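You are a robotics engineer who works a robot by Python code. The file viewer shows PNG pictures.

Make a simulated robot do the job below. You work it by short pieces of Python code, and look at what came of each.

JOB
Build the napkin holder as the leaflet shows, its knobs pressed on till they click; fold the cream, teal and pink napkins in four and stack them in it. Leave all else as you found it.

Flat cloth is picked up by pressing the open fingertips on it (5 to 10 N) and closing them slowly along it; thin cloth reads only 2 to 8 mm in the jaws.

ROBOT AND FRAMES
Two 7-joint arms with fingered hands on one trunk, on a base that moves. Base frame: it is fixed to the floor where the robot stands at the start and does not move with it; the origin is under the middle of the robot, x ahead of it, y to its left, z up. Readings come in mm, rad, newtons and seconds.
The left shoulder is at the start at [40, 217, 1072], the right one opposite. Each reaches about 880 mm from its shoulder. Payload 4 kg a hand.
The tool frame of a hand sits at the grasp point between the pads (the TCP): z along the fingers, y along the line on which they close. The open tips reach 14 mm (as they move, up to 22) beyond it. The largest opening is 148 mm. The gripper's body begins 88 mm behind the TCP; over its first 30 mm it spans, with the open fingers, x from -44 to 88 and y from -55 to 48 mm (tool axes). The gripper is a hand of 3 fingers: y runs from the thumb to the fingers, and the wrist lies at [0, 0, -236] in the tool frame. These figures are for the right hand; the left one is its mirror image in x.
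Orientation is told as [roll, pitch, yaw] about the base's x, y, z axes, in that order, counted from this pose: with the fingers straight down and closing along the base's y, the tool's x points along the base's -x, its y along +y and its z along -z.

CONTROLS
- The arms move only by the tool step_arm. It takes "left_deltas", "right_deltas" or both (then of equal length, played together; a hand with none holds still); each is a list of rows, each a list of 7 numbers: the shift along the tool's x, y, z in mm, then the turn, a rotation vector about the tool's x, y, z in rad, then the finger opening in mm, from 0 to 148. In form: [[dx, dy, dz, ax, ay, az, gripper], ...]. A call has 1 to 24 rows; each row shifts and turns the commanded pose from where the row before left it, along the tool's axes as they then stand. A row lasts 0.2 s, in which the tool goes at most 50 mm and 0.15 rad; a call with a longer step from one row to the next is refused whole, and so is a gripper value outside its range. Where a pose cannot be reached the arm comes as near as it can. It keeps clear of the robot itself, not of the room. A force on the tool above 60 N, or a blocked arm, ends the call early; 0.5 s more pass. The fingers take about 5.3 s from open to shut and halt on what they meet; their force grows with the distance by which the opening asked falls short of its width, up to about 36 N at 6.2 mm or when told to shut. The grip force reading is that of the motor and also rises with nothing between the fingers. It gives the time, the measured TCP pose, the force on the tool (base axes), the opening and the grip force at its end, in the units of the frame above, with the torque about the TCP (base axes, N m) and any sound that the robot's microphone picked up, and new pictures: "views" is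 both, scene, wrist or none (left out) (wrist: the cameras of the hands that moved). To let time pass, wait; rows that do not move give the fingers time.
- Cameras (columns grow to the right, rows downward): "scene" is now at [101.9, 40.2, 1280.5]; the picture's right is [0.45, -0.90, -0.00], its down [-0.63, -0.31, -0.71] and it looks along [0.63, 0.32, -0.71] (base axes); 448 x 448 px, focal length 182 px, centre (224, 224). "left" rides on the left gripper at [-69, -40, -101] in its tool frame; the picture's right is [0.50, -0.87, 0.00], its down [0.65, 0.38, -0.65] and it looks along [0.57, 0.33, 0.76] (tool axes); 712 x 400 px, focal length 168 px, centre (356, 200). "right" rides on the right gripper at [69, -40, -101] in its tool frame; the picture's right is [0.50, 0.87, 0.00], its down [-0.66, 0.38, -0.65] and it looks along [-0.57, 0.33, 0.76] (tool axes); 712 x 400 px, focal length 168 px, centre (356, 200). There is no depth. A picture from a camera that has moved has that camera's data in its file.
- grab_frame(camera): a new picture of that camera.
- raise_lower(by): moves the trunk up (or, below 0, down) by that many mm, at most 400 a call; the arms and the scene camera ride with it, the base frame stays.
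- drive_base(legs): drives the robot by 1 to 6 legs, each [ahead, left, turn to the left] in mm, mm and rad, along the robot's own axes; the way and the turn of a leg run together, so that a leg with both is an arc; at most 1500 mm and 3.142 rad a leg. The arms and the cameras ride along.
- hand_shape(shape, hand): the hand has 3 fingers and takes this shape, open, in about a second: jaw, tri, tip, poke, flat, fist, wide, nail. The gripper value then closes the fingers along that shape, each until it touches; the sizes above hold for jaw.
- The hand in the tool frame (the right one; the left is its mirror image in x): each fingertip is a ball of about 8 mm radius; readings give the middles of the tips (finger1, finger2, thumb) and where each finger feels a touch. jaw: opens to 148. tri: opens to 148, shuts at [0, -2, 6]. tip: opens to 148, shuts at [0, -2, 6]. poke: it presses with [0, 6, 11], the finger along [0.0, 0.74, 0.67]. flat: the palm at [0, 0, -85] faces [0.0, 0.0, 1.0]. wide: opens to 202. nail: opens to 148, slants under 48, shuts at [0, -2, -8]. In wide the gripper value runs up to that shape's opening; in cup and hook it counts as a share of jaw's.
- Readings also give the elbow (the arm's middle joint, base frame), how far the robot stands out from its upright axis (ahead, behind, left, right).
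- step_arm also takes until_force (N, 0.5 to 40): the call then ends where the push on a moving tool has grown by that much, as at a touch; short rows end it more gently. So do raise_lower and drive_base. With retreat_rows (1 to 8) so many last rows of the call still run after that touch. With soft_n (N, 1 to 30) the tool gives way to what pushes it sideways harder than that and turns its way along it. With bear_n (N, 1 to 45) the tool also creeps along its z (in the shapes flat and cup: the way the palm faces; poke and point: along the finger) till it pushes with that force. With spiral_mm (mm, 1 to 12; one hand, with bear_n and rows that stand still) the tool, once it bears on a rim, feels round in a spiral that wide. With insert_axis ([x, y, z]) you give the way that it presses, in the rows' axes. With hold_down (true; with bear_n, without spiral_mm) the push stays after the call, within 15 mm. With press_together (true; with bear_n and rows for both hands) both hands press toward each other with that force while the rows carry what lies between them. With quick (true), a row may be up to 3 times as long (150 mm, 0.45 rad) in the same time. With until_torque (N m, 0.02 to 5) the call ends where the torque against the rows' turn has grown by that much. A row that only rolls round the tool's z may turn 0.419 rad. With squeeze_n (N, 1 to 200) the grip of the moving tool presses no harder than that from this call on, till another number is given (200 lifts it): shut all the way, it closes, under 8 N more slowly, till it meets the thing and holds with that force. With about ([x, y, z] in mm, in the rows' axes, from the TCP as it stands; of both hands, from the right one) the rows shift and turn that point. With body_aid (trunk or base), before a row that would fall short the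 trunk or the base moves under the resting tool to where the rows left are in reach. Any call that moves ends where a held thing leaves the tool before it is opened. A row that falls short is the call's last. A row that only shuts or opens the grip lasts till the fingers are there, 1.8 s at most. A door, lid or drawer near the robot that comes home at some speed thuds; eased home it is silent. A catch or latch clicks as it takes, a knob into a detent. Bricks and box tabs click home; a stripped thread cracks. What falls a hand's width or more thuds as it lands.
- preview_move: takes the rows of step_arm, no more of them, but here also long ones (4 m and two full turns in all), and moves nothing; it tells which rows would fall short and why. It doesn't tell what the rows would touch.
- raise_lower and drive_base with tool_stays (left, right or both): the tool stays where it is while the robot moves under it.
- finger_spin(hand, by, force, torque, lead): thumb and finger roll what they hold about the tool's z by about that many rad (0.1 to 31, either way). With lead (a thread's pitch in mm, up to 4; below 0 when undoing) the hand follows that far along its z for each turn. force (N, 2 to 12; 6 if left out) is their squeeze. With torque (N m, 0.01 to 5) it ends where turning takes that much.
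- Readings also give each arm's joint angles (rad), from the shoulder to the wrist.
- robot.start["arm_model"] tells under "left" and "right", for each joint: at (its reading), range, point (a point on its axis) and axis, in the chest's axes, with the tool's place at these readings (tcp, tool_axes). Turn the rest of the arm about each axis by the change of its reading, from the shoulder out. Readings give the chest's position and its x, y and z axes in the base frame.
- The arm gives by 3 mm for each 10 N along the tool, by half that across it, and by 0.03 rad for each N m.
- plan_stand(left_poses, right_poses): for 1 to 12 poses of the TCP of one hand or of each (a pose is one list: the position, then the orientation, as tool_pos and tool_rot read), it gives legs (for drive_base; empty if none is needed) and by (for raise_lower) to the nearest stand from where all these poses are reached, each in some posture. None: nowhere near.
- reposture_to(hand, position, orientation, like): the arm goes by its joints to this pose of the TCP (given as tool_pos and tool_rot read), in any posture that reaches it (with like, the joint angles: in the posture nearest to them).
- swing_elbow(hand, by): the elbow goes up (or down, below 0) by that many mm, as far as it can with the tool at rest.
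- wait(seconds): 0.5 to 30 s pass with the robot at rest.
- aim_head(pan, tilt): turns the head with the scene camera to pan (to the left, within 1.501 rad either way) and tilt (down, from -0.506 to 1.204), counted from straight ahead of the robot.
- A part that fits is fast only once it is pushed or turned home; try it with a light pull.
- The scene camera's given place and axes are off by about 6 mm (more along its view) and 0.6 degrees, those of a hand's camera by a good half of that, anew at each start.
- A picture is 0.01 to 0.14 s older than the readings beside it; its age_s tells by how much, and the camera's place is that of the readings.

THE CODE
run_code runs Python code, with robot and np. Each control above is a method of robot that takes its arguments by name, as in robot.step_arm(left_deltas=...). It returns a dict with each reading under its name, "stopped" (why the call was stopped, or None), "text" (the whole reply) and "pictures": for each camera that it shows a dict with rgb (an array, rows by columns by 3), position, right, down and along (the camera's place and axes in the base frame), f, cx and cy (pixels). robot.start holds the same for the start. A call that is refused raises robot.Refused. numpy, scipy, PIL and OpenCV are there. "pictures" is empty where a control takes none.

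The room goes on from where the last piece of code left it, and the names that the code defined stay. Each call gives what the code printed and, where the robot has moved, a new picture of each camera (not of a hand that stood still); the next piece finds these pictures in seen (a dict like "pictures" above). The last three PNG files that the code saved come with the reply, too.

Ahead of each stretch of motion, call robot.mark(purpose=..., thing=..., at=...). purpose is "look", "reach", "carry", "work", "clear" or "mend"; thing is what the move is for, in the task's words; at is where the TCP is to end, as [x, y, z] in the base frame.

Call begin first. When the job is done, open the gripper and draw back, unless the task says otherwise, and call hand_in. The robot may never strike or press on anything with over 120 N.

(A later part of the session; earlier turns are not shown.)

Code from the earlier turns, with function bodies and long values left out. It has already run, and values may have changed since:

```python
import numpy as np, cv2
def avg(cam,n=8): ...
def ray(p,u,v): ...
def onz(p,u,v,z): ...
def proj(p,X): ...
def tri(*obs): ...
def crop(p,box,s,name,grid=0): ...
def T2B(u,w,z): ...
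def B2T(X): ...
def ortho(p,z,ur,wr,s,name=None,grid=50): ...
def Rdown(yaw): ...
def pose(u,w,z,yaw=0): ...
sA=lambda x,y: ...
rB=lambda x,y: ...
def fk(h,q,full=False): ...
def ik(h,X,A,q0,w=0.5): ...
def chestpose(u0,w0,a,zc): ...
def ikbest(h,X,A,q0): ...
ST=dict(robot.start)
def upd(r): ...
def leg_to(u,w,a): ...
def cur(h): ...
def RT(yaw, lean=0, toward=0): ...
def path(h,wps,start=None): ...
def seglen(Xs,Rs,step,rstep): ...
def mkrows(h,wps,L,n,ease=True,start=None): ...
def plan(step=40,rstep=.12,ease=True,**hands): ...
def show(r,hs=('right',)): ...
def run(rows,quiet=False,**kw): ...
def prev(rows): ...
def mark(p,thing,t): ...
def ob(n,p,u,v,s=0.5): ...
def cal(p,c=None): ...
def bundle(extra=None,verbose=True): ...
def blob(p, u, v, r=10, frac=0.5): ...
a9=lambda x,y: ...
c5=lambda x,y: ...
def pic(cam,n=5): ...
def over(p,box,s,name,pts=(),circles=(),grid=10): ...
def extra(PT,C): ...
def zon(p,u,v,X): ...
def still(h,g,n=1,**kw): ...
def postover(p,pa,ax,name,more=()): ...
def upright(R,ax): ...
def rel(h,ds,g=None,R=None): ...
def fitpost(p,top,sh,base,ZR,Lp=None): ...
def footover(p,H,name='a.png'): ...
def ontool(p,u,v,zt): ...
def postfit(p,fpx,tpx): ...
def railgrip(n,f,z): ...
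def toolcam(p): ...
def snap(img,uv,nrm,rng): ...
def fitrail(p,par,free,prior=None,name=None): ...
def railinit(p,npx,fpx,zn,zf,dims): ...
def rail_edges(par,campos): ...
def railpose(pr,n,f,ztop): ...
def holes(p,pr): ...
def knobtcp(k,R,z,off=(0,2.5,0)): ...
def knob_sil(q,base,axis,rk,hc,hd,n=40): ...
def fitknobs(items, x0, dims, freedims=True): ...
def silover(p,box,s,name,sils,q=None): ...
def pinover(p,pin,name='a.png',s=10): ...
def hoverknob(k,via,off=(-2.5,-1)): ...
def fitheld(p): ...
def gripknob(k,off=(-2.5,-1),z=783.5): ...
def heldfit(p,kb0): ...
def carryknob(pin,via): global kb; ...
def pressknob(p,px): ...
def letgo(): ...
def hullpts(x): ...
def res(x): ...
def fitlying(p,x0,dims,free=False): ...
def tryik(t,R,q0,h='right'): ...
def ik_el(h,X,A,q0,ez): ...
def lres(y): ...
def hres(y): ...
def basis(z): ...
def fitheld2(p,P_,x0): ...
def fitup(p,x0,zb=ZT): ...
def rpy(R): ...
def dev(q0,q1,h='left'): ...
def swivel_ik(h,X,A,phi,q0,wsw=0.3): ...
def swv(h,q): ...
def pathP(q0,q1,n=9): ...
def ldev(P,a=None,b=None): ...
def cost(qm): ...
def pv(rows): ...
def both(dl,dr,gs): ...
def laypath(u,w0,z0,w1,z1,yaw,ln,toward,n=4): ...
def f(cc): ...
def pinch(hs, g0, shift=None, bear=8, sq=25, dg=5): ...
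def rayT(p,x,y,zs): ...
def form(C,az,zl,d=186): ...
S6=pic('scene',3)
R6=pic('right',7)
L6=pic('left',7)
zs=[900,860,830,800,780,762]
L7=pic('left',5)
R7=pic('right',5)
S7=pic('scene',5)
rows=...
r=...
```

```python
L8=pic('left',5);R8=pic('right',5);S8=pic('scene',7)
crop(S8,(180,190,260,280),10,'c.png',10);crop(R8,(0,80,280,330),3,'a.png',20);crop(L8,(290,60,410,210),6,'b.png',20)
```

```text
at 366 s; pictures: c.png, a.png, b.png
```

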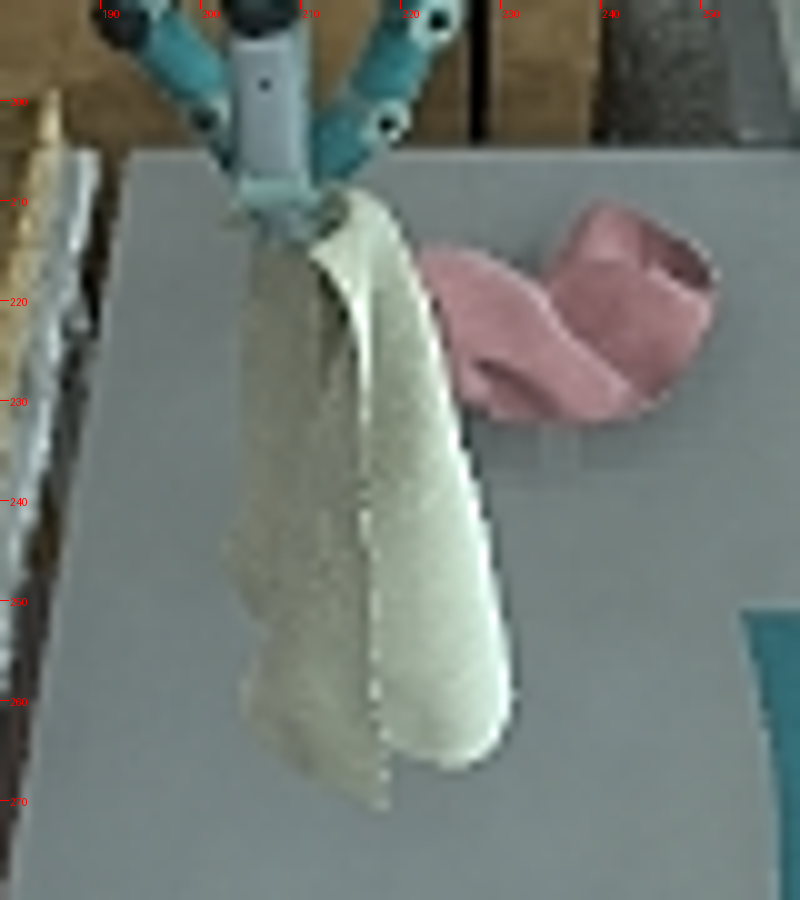

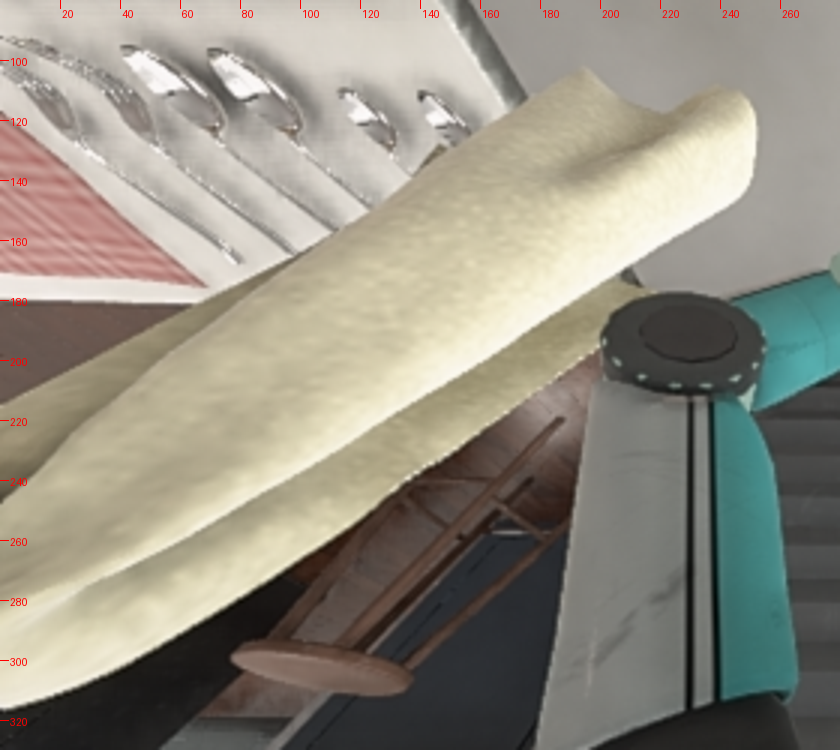

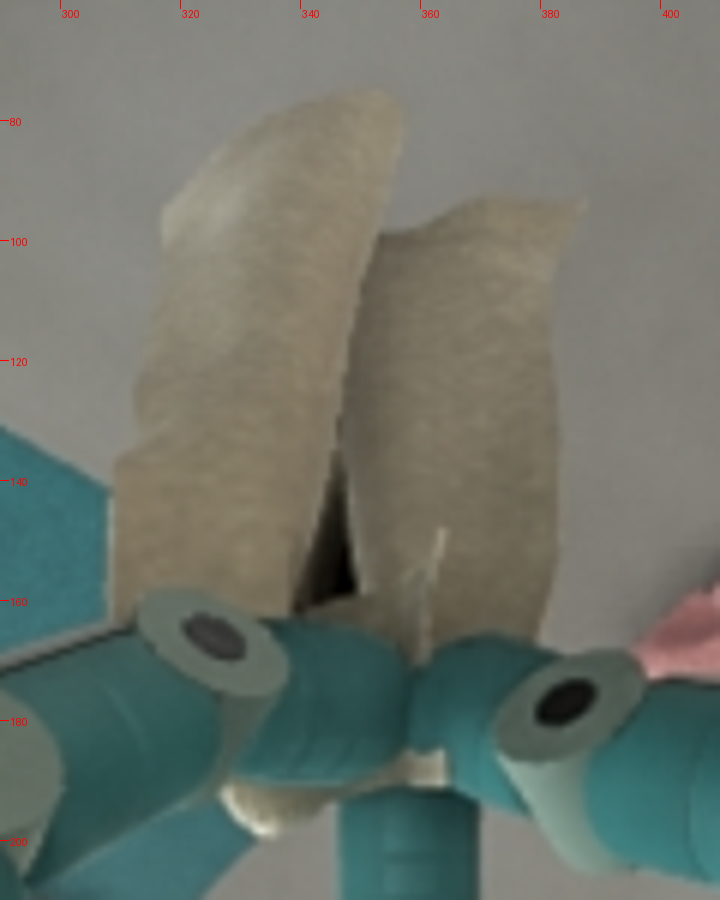

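```python
def T3(*o):
    X,e=tri(*[(cal(p),x,y) for p,x,y in o]);return B2T(X).round(),e
print('D',T3((S8,218.5,271),(L8,356,76)),T3((S8,218.5,271),(R8,218,176)),T3((S8,218.5,271),(L8,318,95)))
print('B',T3((S8,202,245),(L8,388,93),(R8,148,128)))
print('C',T3((S8,204,259),(R8,195,102)),T3((R8,195,102),(L8,371,93)))
print('lobe',T3((S8,226,267),(R8,250,115)))
zs=[950,900,870,840,810,780]
for nm,p,x,y in [('R C',R8,195,102),('R lobe',R8,245,111),('R lobe2',R8,250,143),('R D',R8,218,176),('S D',S8,218.5,271),('S lobe',S8,226,267),('S left',S8,204,260),('L a',L8,356,76),('L b',L8,318,95),('L c',L8,309,138)]:
    print(nm,[tuple(int(v) for v in a) for a in rayT(p,x,y,zs)])
```

```text
D (array([574., 513., 809.]), [24.1, 24.1]) (array([527., 490., 922.]), [6.5, 6.5]) (array([522., 485., 922.]), [0.1, 0.1])
B (array([623., 552., 934.]), [3.1, 2.7, 1.9])
C (array([635., 555., 815.]), [0.4, 0.4]) (array([626., 535., 831.]), [14.5, 14.5])
lobe (array([608., 460., 797.]), [3.6, 3.6])
R C [(664, 443, 950), (654, 484, 900), (647, 509, 870), (641, 535, 840), (634, 560, 810), (628, 585, 780)]
R lobe [(655, 381, 950), (643, 410, 900), (635, 428, 870), (628, 446, 840), (620, 464, 810), (613, 481, 780)]
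R lobe2 [(610, 391, 950), (589, 423, 900), (576, 442, 870), (563, 461, 840), (550, 480, 810), (537, 499, 780)]
R D [(548, 471, 950), (514, 519, 900), (494, 547, 870), (474, 576, 840), (453, 604, 810), (433, 633, 780)]
S D [(508, 485, 950), (533, 486, 900), (549, 487, 870), (564, 488, 840), (579, 489, 810), (595, 491, 780)]
S lobe [(523, 459, 950), (550, 458, 900), (566, 458, 870), (582, 458, 840), (598, 457, 810), (614, 457, 780)]
S left [(551, 537, 950), (580, 543, 900), (598, 547, 870), (616, 551, 840), (633, 555, 810), (651, 559, 780)]
L a [(563, 546, 950), (565, 542, 900), (566, 541, 870), (568, 539, 840), (569, 537, 810), (570, 535, 780)]
L b [(524, 492, 950), (520, 480, 900), (518, 473, 870), (516, 466, 840), (513, 459, 810), (511, 452, 780)]
L c [(539, 418, 950), (537, 395, 900), (536, 381, 870), (535, 367, 840), (534, 353, 810), (533, 339, 780)]
at 366 s; pictures: none, as the robot has not moved
```

```python
mark('mend','cream napkin',(542,500,940))
rows=plan(right=[((580,290,1040),RT(120,30,90),56),((545,400,965),RT(90,68,90),56)],
          left=[((586,530,1169),RT(170),0),((580,550,1169),RT(188),0)],step=25,rstep=.09)
t=robot.preview_move(**rows)['text'];print(t)
tryik((545,500,940),RT(90,68,90),np.array(ST['right_joint angles']))
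if t.startswith('every row'): r=run(rows)
```

```text
every row is in reach
left fingertips at the last pose, as now bent (base frame): [[309.0, 726.0, 1168.0], [323.0, 735.0, 1168.0], [310.0, 741.0, 1168.0]]
right fingertips at the last pose, as now bent (base frame): [[327.0, 571.0, 935.0], [318.0, 592.0, 993.0], [372.0, 603.0, 964.0]]
[545 500 940] 0 [ 0.41  0.35 -0.63  1.61 -1.95  1.29  0.07] elbow [ 308.  134. 1008.] wrist [ 545.  282. 1028.]
right T [544.96 400.95 966.5 ] rpy [ -0.29 -67.9   90.27] F [ 1.04 -0.12 -1.2 ] M [0.17, 0.18, 0.24] gap 55.4 gf 0.1 q [0.459, 0.649, -0.689, 1.681, -1.634, 1.23, -0.01]
left T [ 579.83  550.28 1170.5 ] rpy [  -0.23   -0.17 -172.03] F [-0.2  -1.22  0.7 ] M [0.19, 0.04, -0.03] gap 14.4 gf 26.0 q [1.848, 0.447, -1.674, 1.773, 2.416, -1.871, 0.473]
t 370.5 stopped None ["left joints allow a turn about the tool's z of: [4.189, -3.316]", "right joints allow a turn about the tool's z of: [2.967, -2.967]"]
at 371 s; pictures: scene, right, left
```

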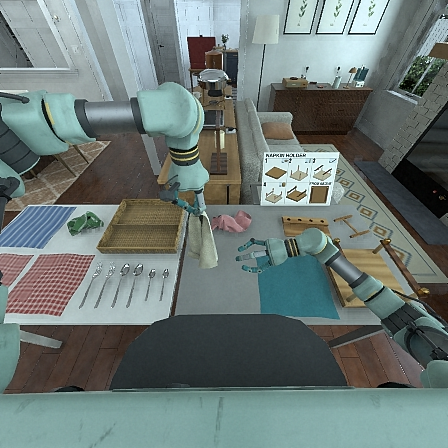

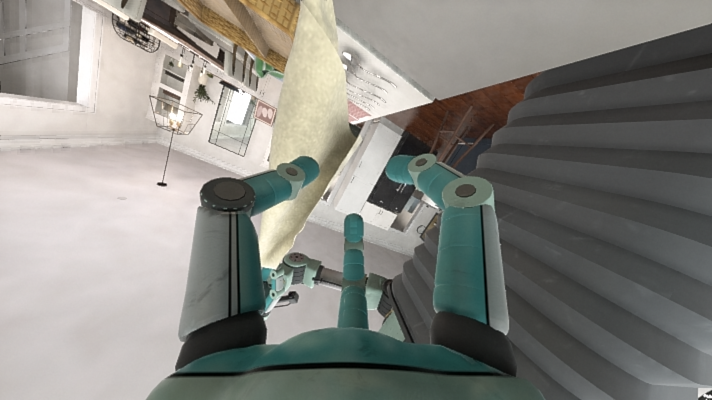

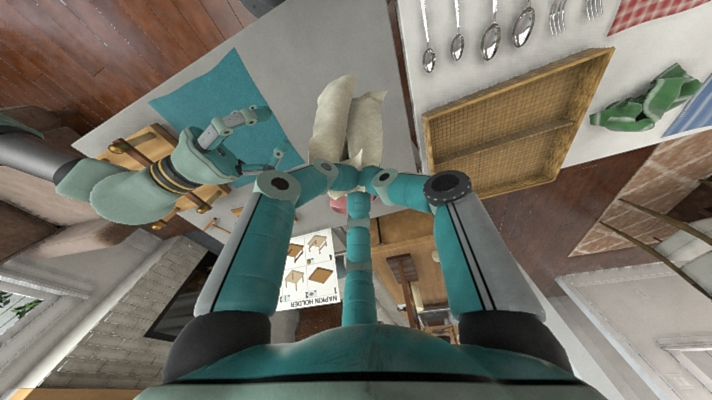

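```python
L9=pic('left',5);R9=pic('right',5);S9=pic('scene',7)
crop(S9,(180,190,260,280),10,'c.png',10);crop(R9,(240,0,420,290),4,'a.png',20);crop(L9,(290,60,410,210),6,'b.png',20)
```

```text
at 371 s; pictures: c.png, a.png, b.png
```

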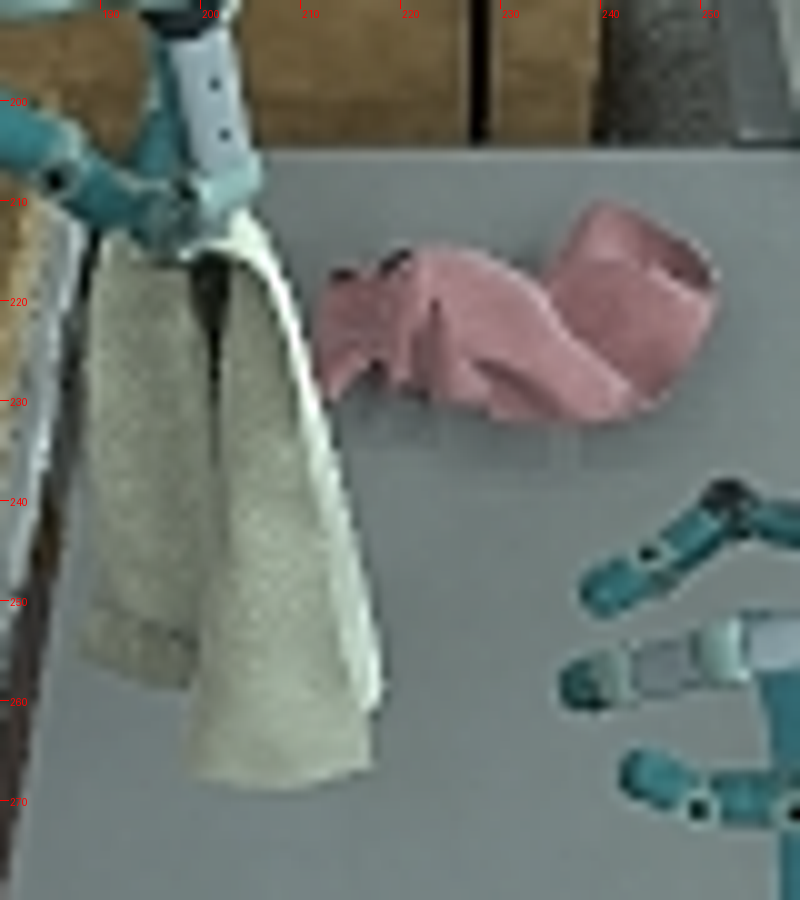

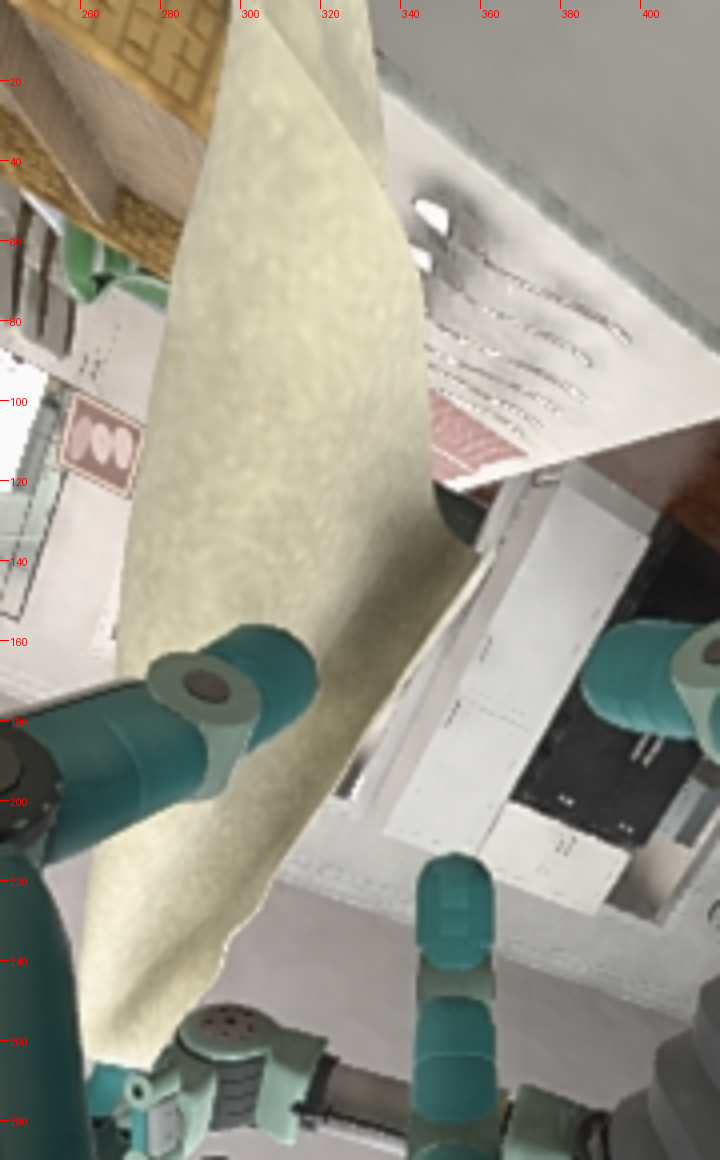

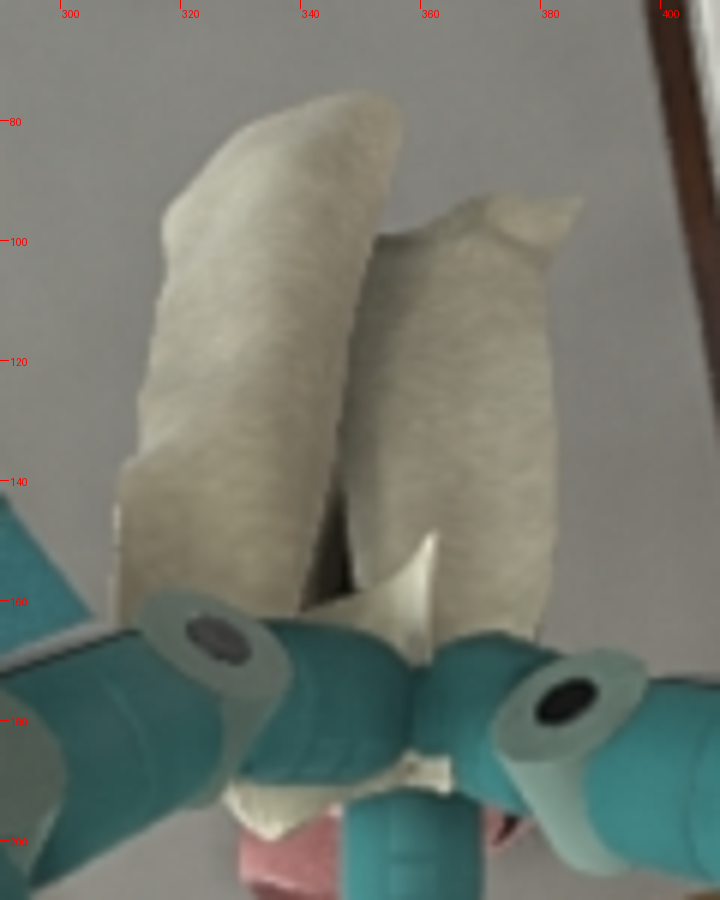

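```python
print('D',T3((S9,217,267),(L9,317.5,96),(R9,361,138)),T3((S9,217,267),(R9,361,138)),T3((L9,317.5,96),(R9,361,138)))
print('edge',T3((S9,211.5,238),(R9,320,205)),T3((S9,213,248),(R9,338,175)),T3((L9,310,138),(R9,307,224)))
print('lobe1',T3((S9,199,267),(L9,355,77)))
def onw(p,x,y,w):
    o,d=ray(cal(p),x,y);o=B2T(o);d=B2T(d);return (o+d*(w-o[1])/d[1]).round()
for w in (500,520,540): print(w,onw(R9,347,120,w),onw(R9,330,150,w),onw(R9,350,134,w),onw(R9,275,120,w))
```

```text
D (array([539., 491., 923.]), [1.8, 1.2, 1.4]) (array([539., 492., 923.]), [1.3, 1.3]) (array([540., 490., 923.]), [0.7, 0.7])
edge (array([ 560.,  508., 1039.]), [17.1, 17.1]) (array([557., 503., 987.]), [16.5, 16.5]) (array([ 560.,  490., 1055.]), [6.0, 6.0])
lobe1 (array([539., 559., 919.]), [1.7, 1.7])
500 [563. 500. 913.] [566. 500. 953.] [553. 500. 925.] [633. 500. 951.]
520 [561. 520. 911.] [565. 520. 954.] [550. 520. 924.] [637. 520. 953.]
540 [559. 540. 908.] [563. 540. 956.] [547. 540. 923.] [642. 540. 954.]
at 371 s; pictures: none, as the robot has not moved
```

```python
mark('mend','cream napkin',(535,506,948))
r=run(plan(right=[((536,450,956),RT(90,70,90),38),((535,506,948),RT(90,72,90),36)],step=16),quiet=True)
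Ra=pic('right',3);crop(Ra,(256,80,456,280),4,'a.png',20)
Sa=pic('scene',3);crop(Sa,(180,190,260,290),8,'c.png',10);show(r)
```

```text
right T [534.72 505.95 948.4 ] rpy [  0.92 -72.19  89.42] F [ 0.63 -0.05 -1.2 ] M [0.17, 0.15, 0.16] gap 35.5 gf 0.1 q [0.435, 0.431, -0.754, 1.635, -1.737, 1.108, 0.072]
t 373.0 stopped None ["right joints allow a turn about the tool's z of: [3.316, -2.967]"]
at 373 s; pictures: scene, right, a.png, c.png
```

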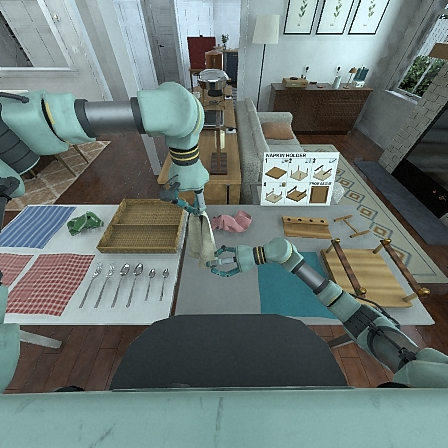

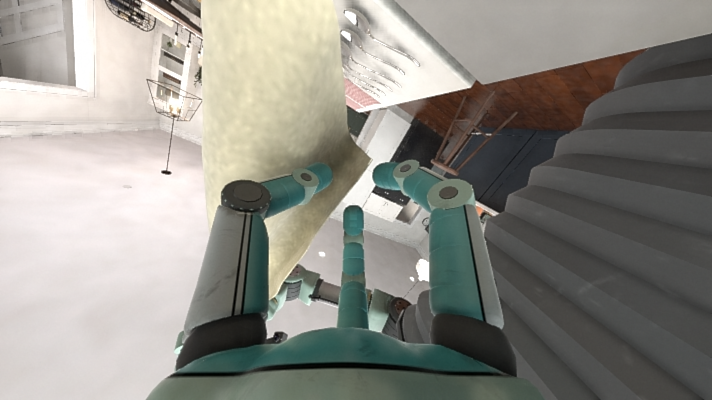

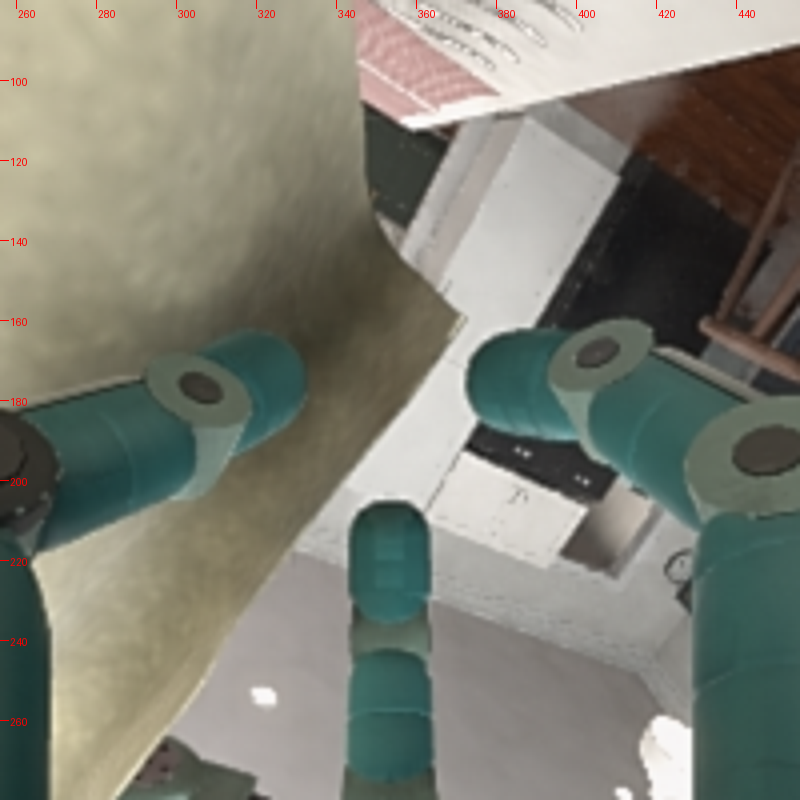

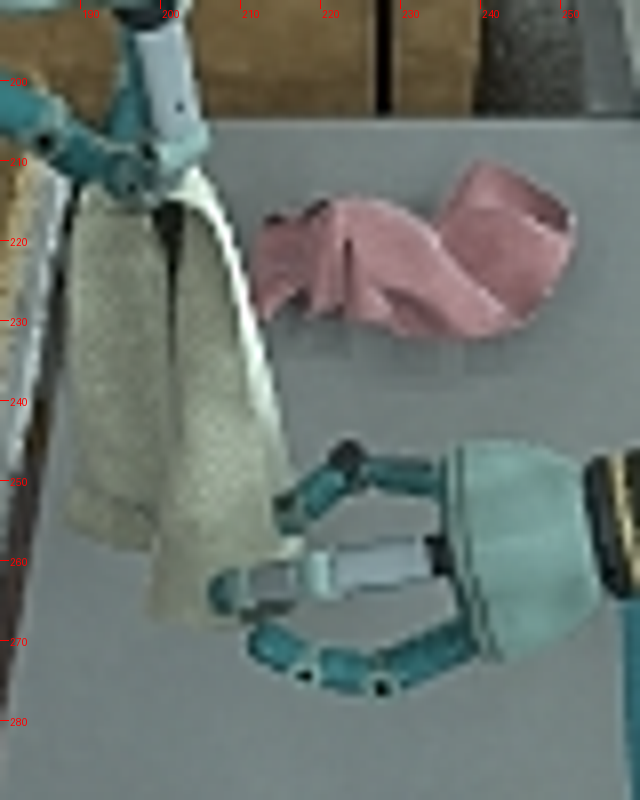

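```python
La=pic('left',3);crop(La,(270,50,410,210),6,'b.png',20)
for w in (490,500,510,520): print(w,onw(Ra,371,159,w),onw(Ra,340,200,w))
```

```text
490 [541. 490. 919.] [546. 490. 951.]
500 [537. 500. 920.] [543. 500. 955.]
510 [534. 510. 920.] [540. 510. 959.]
520 [531. 520. 921.] [538. 520. 963.]
at 373 s; pictures: b.png
```

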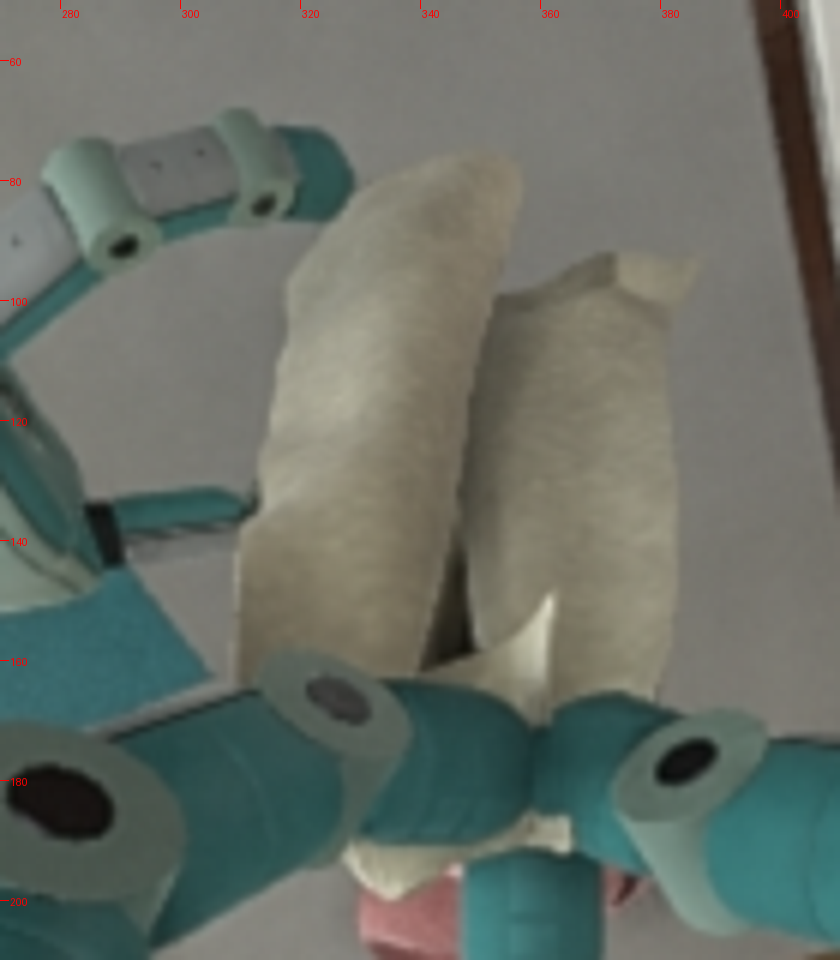

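```python
r=run(rel('right',[(1.5,0,0)]*3,g=18),quiet=True,squeeze_n=25);r=still('right',0,2);print(ST['right_fingertips'])
mark('mend','cream napkin',(490,375,1080))
A=[(575,555,1168),(555,570,1155),(525,590,1120),(495,607,1082)]
angs=[28,50,72,90];ds=[220,222,228,232]
Rw=[((a[0]-40*(1-t/90),a[1]-d*np.sin(np.radians(t)),a[2]-d*np.cos(np.radians(t))),RT(90,72*(90-t)/80,90),0) for a,t,d in zip(A,angs,ds)]
rows=plan(right=Rw,left=[(a,RT(186-2*i),0) for i,a in enumerate(A)],step=20,rstep=.09)
t=robot.preview_move(**rows)['text'];print(len(rows['left_deltas']),t)
if t.startswith('every row') and ST['right_finger_gap']>2: r=run(rows)
```

```text
right T [539.83 504.94 948.5 ] rpy [  0.69 -72.19  89.47] F [ 0.84  0.18 -0.3 ] M [0.04, 0.11, 0.21] gap 0.0 gf 24.7 q [0.445, 0.428, -0.754, 1.618, -1.728, 1.115, 0.058]
t 376.4 stopped None ['left_mean force: [0.26, -1.17, 0.61]', 'right_mean force: [0.59, 0.53, -0.54]', "right joints allow a turn about the tool's z of: [3.316, -2.967]"]
[[5.6, 5.0, 8.6], [-5.9, 3.8, 7.2], [-0.3, -8.4, 6.8]]
15 every row is in reach
left fingertips at the last pose, as now bent (base frame): [[209.0, 746.0, 1080.0], [223.0, 751.0, 1080.0], [211.0, 759.0, 1080.0]]
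right fingertips at the last pose, as now bent (base frame): [[302.0, 533.0, 1073.0], [298.0, 545.0, 1074.0], [311.0, 544.0, 1074.0]]
at 377 s; pictures: scene, right
```

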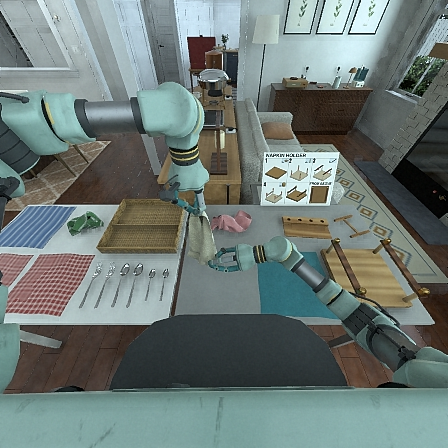

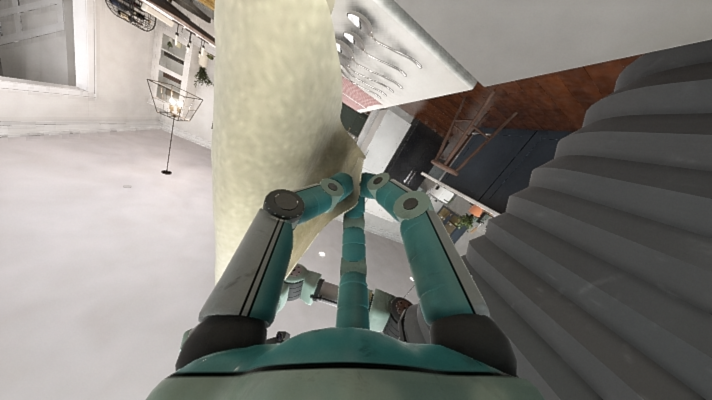

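```python
r=run(rows)
print(ST['left_fingertips'],ST['right_fingertips'])
Sb=pic('scene',5);crop(Sb,(140,200,300,330),6,'c.png',10)
```

```text
right T [ 494.09  375.56 1081.1 ] rpy [-0.11  0.   89.82] F [ 0.17 -0.62 -0.3 ] M [0.11, 0.06, 0.0] gap 0.0 gf 25.1 q [1.412, 0.494, -1.375, 2.154, -2.391, 2.175, 0.885]
left T [ 494.86  606.23 1081.7 ] rpy [   0.29   -0.11 -179.99] F [0.62 0.17 1.2 ] M [-0.08, 0.08, 0.0] gap 14.4 gf 24.9 q [1.658, 0.668, -1.679, 2.206, 2.149, -1.787, 0.52]
t 382.2 stopped None ["left joints allow a turn about the tool's z of: [4.189, -2.967]", "right joints allow a turn about the tool's z of: [2.443, -4.189]"]
[[-7.9, 4.3, 1.9], [8.1, 5.8, 2.0], [0.3, -7.5, 1.8]] [[4.4, 6.4, 7.8], [-4.5, 5.1, 6.9], [0.5, -7.4, 7.0]]
at 383 s; pictures: scene, right, left, c.png
```

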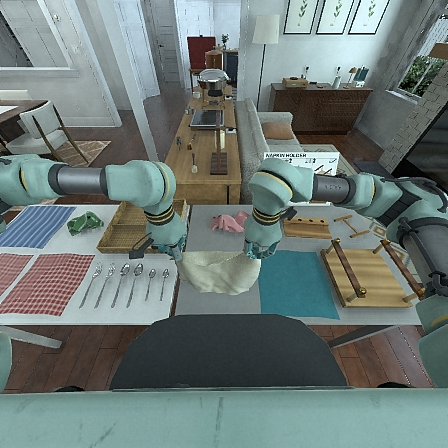

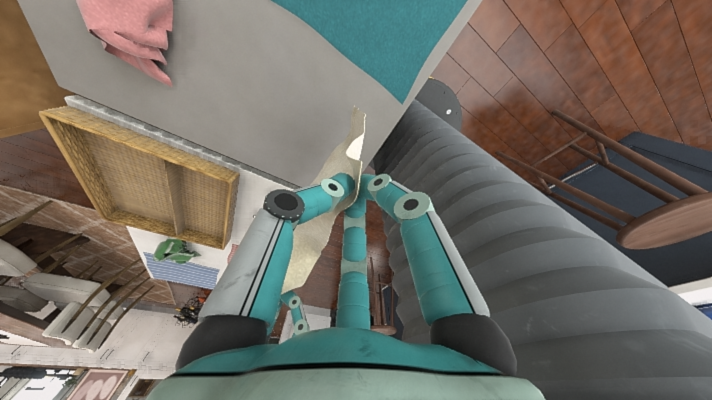

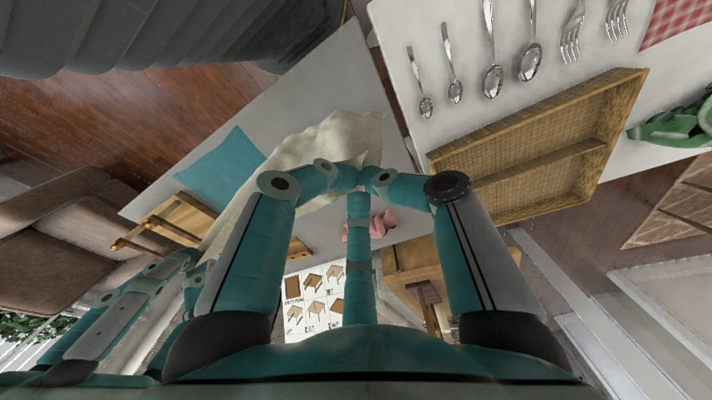

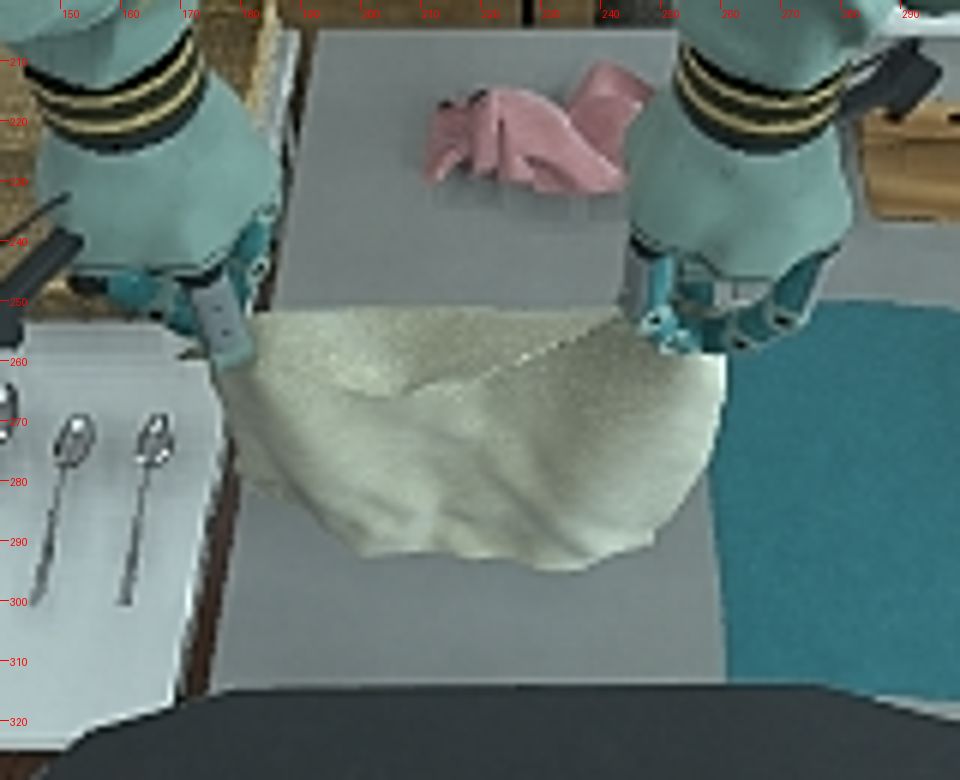

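```python
Lb=pic('left',5);Rb=pic('right',5)
crop(Lb,(190,90,410,270),4,'a.png',20);crop(Rb,(270,90,400,300),5,'b.png',20)
print('BR',T3((Sb,249,290),(Rb,356,105)))
print('BL',T3((Sb,180,281),(Lb,385,113)),T3((Sb,200,292),(Lb,336,110)))
zs=[850,820,790,765]
for nm,p,x,y in [('R',Rb,356,105),('S',Sb,249,290),('S',Sb,234,295),('S',Sb,200,292),('S',Sb,180,281),('L',Lb,385,113),('L',Lb,336,110)]:
    print(nm,x,y,[tuple(int(v) for v in a) for a in rayT(p,x,y,zs)])
```

```text
BR (array([495., 370., 814.]), [0.8, 0.8])
BL (array([532., 643., 823.]), [2.3, 2.3]) (array([484., 561., 821.]), [1.5, 1.5])
R 356 105 [(499, 364, 850), (496, 369, 820), (493, 375, 790), (491, 379, 765)]
S 249 290 [(481, 374, 850), (492, 370, 820), (504, 366, 790), (514, 362, 765)]
S 234 295 [(462, 431, 850), (473, 429, 820), (485, 428, 790), (494, 426, 765)]
S 200 292 [(474, 556, 850), (486, 560, 820), (497, 564, 790), (507, 568, 765)]
S 180 281 [(518, 637, 850), (531, 645, 820), (545, 652, 790), (556, 659, 765)]
L 385 113 [(526, 642, 850), (535, 642, 820), (543, 642, 790), (550, 642, 765)]
L 336 110 [(479, 568, 850), (483, 562, 820), (487, 555, 790), (491, 550, 765)]
at 383 s; pictures: a.png, b.png
```

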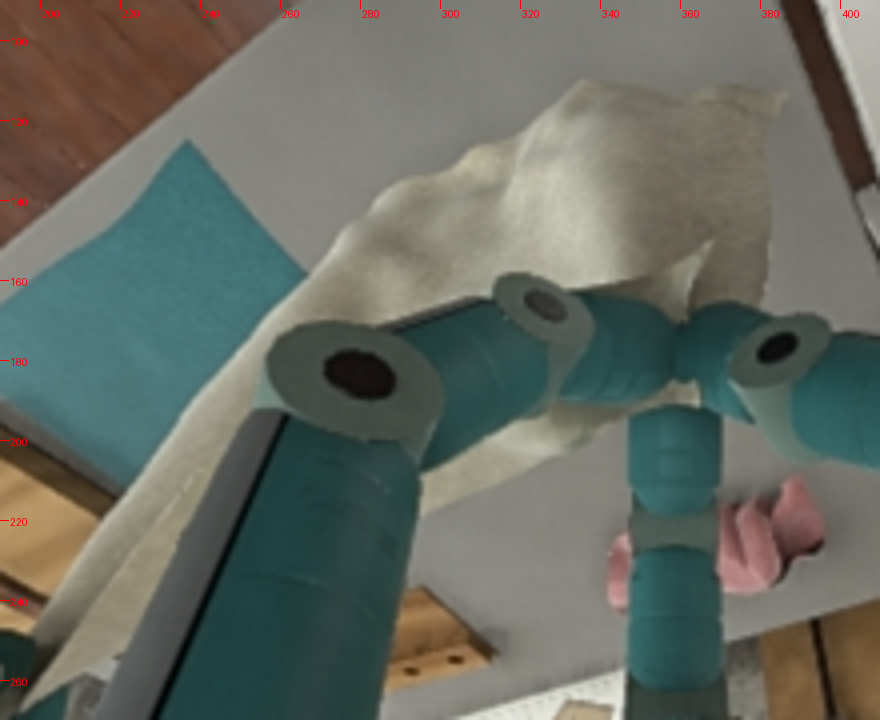

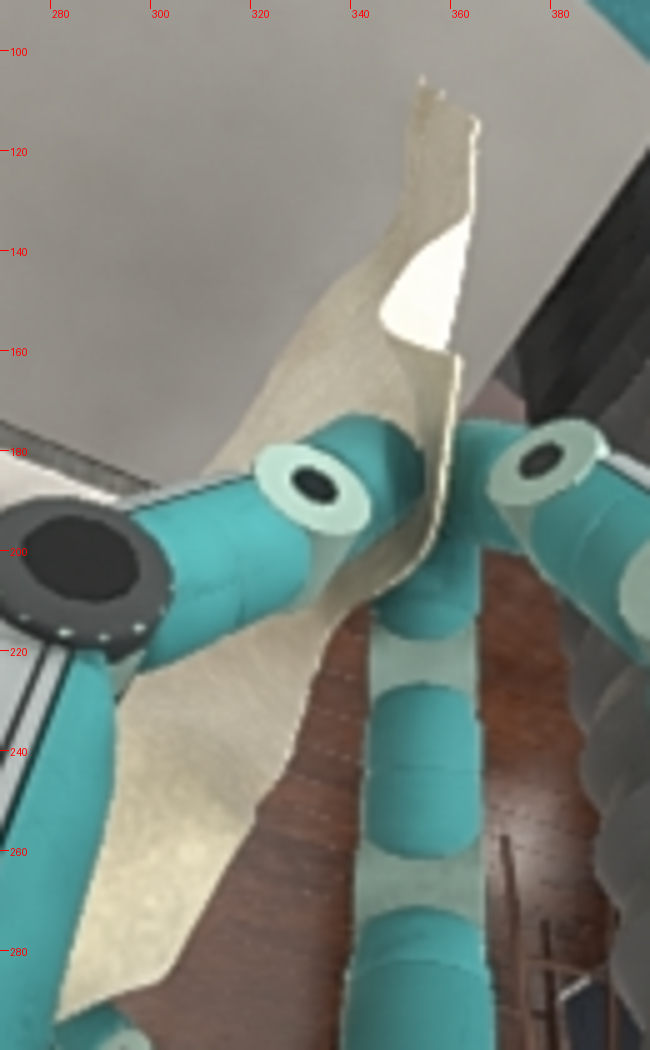

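```python
mark('mend','cream napkin',(700,360,872))
P=[(478,1045),(490,1022),(525,1008),(570,993),(615,964),(700,875)]
rows=plan(right=[((u,358,z),RT(90),0) for u,z in P],left=[((u,594,z+2),RT(180),0) for u,z in P],step=18)
pv(rows);r=run(rows)
Sc=pic('scene',5);Lc=pic('left',3);Rc_=pic('right',3)
ortho(cal(Sc),762,(420,810),(290,680),2,'c.png',50)
```

```text
every row is in reach
right T [700.93 358.51 875.5 ] rpy [-0.11 -0.11 89.82] F [-0.03 -0.32 -0.1 ] M [0.07, 0.02, 0.01] gap 0.0 gf 25.1 q [1.164, 0.234, -1.45, 0.984, -2.409, 1.635, 0.278]
left T [701.13 593.89 877.2 ] rpy [  -0.17    0.23 -179.87] F [ 0.42 -1.05  1.4 ] M [0.11, 0.11, 0.01] gap 14.4 gf 24.7 q [1.203, 0.29, -1.538, 1.021, 1.761, -1.578, -0.346]
t 387.0 stopped None ["left joints allow a turn about the tool's z of: [2.618, -3.491]", "right joints allow a turn about the tool's z of: [2.967, -3.316]"]
at 387 s; pictures: scene, right, left, c.png
```

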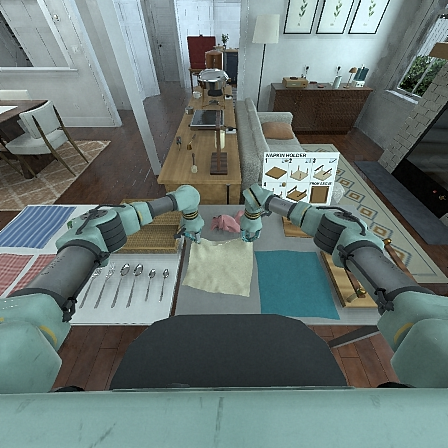

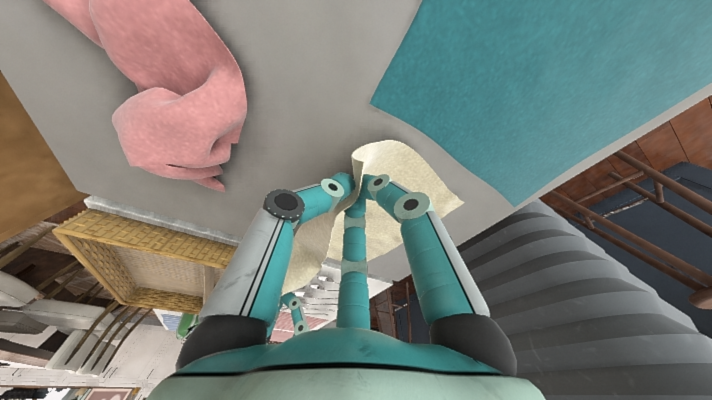

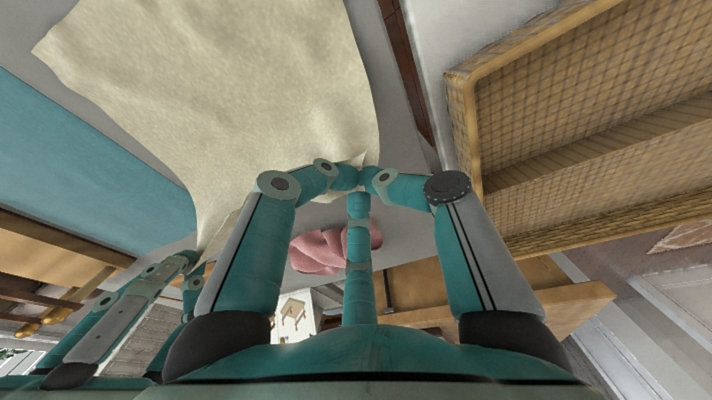

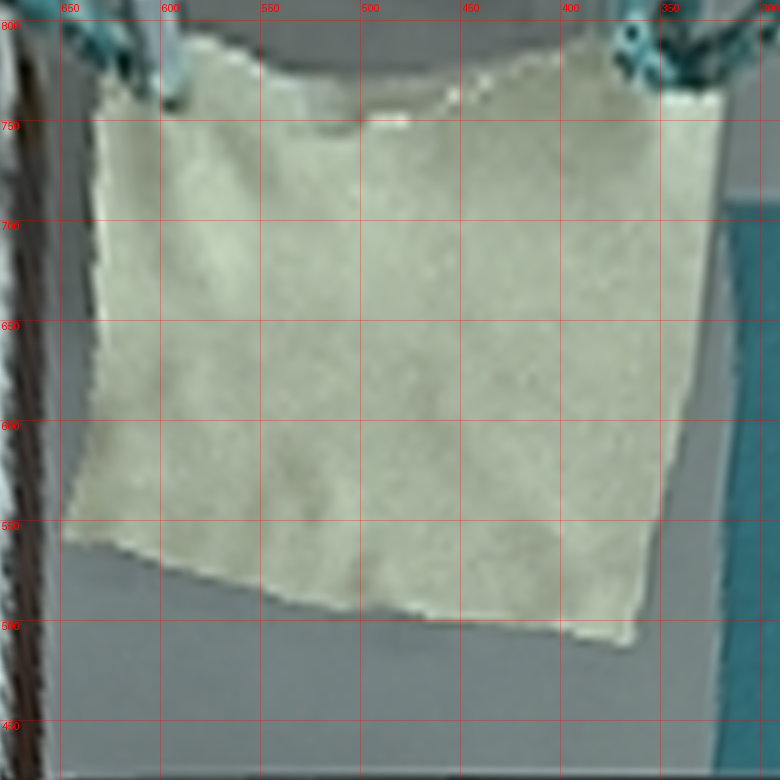

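```python
a=np.radians(-10.5);e1=np.array([np.cos(a),np.sin(a)]);e2=np.array([-np.sin(a),np.cos(a)]);O=np.array([487,363])
def NP(s,t,h): p=O+s*e1+t*e2;return (p[0],p[1],768+h)
Rp=[(185,31,92,0),(125,29,98,5),(72,28,78,14),(32,28,48,24),(24,28,17,28)]
Lp=[(182,266,76,0),(135,266,80,0),(88,266,66,5),(52,266,46,10),(47,266,17,10)]
rows=plan(right=[(NP(s,t,h),RT(90-min(10,4*i+4),ln,-10),0) for i,(s,t,h,ln) in enumerate(Rp)],left=[(NP(s,t,h),RT(180-min(10,4*i+4),ln,170),0) for i,(s,t,h,ln) in enumerate(Lp)],step=13)
mark('mend','cream napkin',NP(24,28,17))
t=robot.preview_move(**rows)['text'];print(len(rows['left_deltas']),t)
if t.startswith('every row'): r=run(rows)
Sd=pic('scene',5);Ld=pic('left',3);Rd=pic('right',3)
ortho(cal(Sd),764,(420,810),(290,680),2,'c.png',50)
```

```text
19 right hand would fall short: row 17, 18 (row 17: joint 3, 5 at its end (1 is at the shoulder); short by 7.0 mm and 0.017 rad; another posture of the arm reaches the last pose; with body_aid the robot looks for a place from which the rows are in reach)
left fingertips at the last pose, as now bent (base frame): [[282.0, 790.0, 785.0], [297.0, 793.0, 782.0], [287.0, 803.0, 783.0]]
right fingertips at the last pose, as now bent (base frame): [[320.0, 553.0, 775.0], [318.0, 563.0, 777.0], [329.0, 560.0, 782.0]]
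at 387 s; pictures: scene, c.png
```

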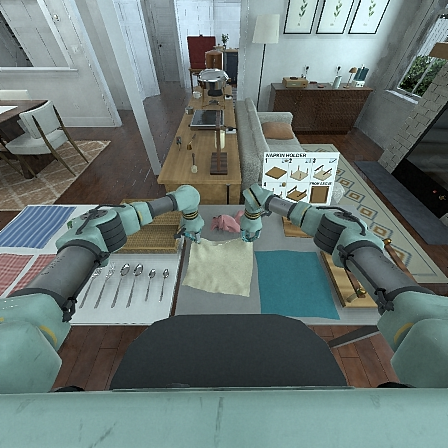

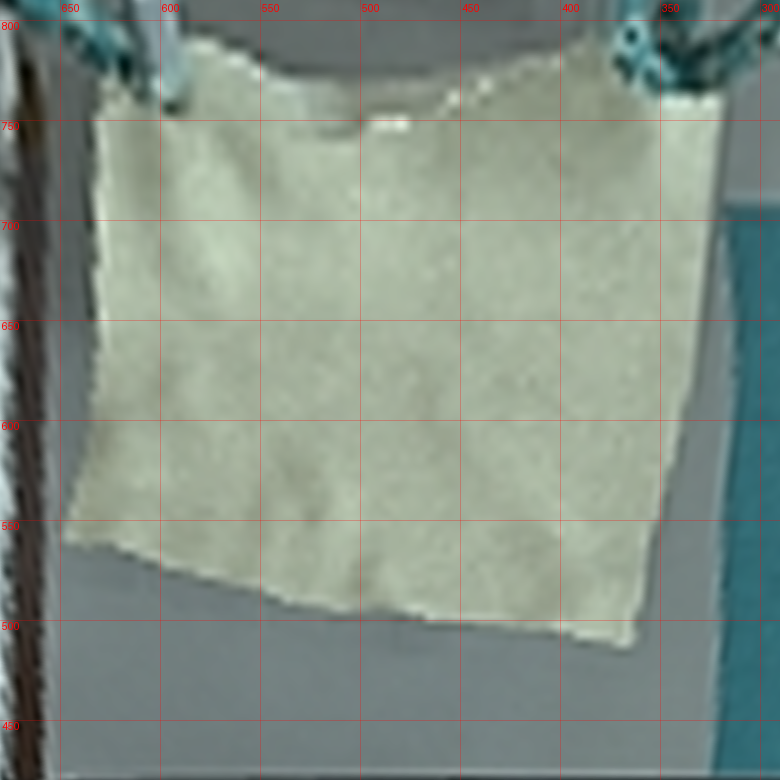

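```python
for k,tw in [(1,20),(.7,20),(.5,0),(0,0)]:
    rows=plan(right=[(NP(s,t,h),RT(90-min(10,4*i+4),ln*k,tw),0) for i,(s,t,h,ln) in enumerate(Rp)],left=[(NP(s,t,h),RT(180-min(10,4*i+4),ln,170),0) for i,(s,t,h,ln) in enumerate(Lp)],step=13)
    t=robot.preview_move(**rows)['text'];print(k,tw,t[:150])
    if t.startswith('every row'): r=run(rows);break
Sd=pic('scene',5);Ld=pic('left',3);Rd=pic('right',3)
ortho(cal(Sd),764,(420,810),(290,680),2,'c.png',50)
```

```text
1 20 right hand would fall short: row 15, 16, 17, 19 (row 15: joint 5 at its end (1 is at the shoulder); short by 10.0 mm and 0.035 rad; another posture of
0.7 20 right hand would fall short: row 18, 19 (row 18: joint 5 at its end (1 is at the shoulder); short by 5.0 mm and 0.017 rad; another posture of the arm 
0.5 0 every row is in reach
left fingertips at the last pose, as now bent (base frame): [[282.0, 790.0, 785.0], [297.0, 793.0, 782.0], [287.0, 803.0, 783.0]
right T [515.08 385.55 785.  ] rpy [-13.92  -2.29  80.48] F [-0.12 -0.28  0.7 ] M [0.07, 0.02, 0.04] gap 0.0 gf 25.3 q [1.077, 0.382, -1.972, 1.794, -2.875, 1.415, 1.517]
left T [581.5  615.59 784.6 ] rpy [  0.29 -10.03 169.81] F [1.21 0.02 0.8 ] M [-0.08, 0.13, 0.03] gap 14.4 gf 24.9 q [1.023, 0.396, -1.602, 1.222, 1.737, -1.56, -0.412]
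t 391.4 stopped None ["left joints allow a turn about the tool's z of: [2.443, -3.491]", "right joints allow a turn about the tool's z of: [1.396, -5.061]"]
at 392 s; pictures: scene, right, left, c.png
```

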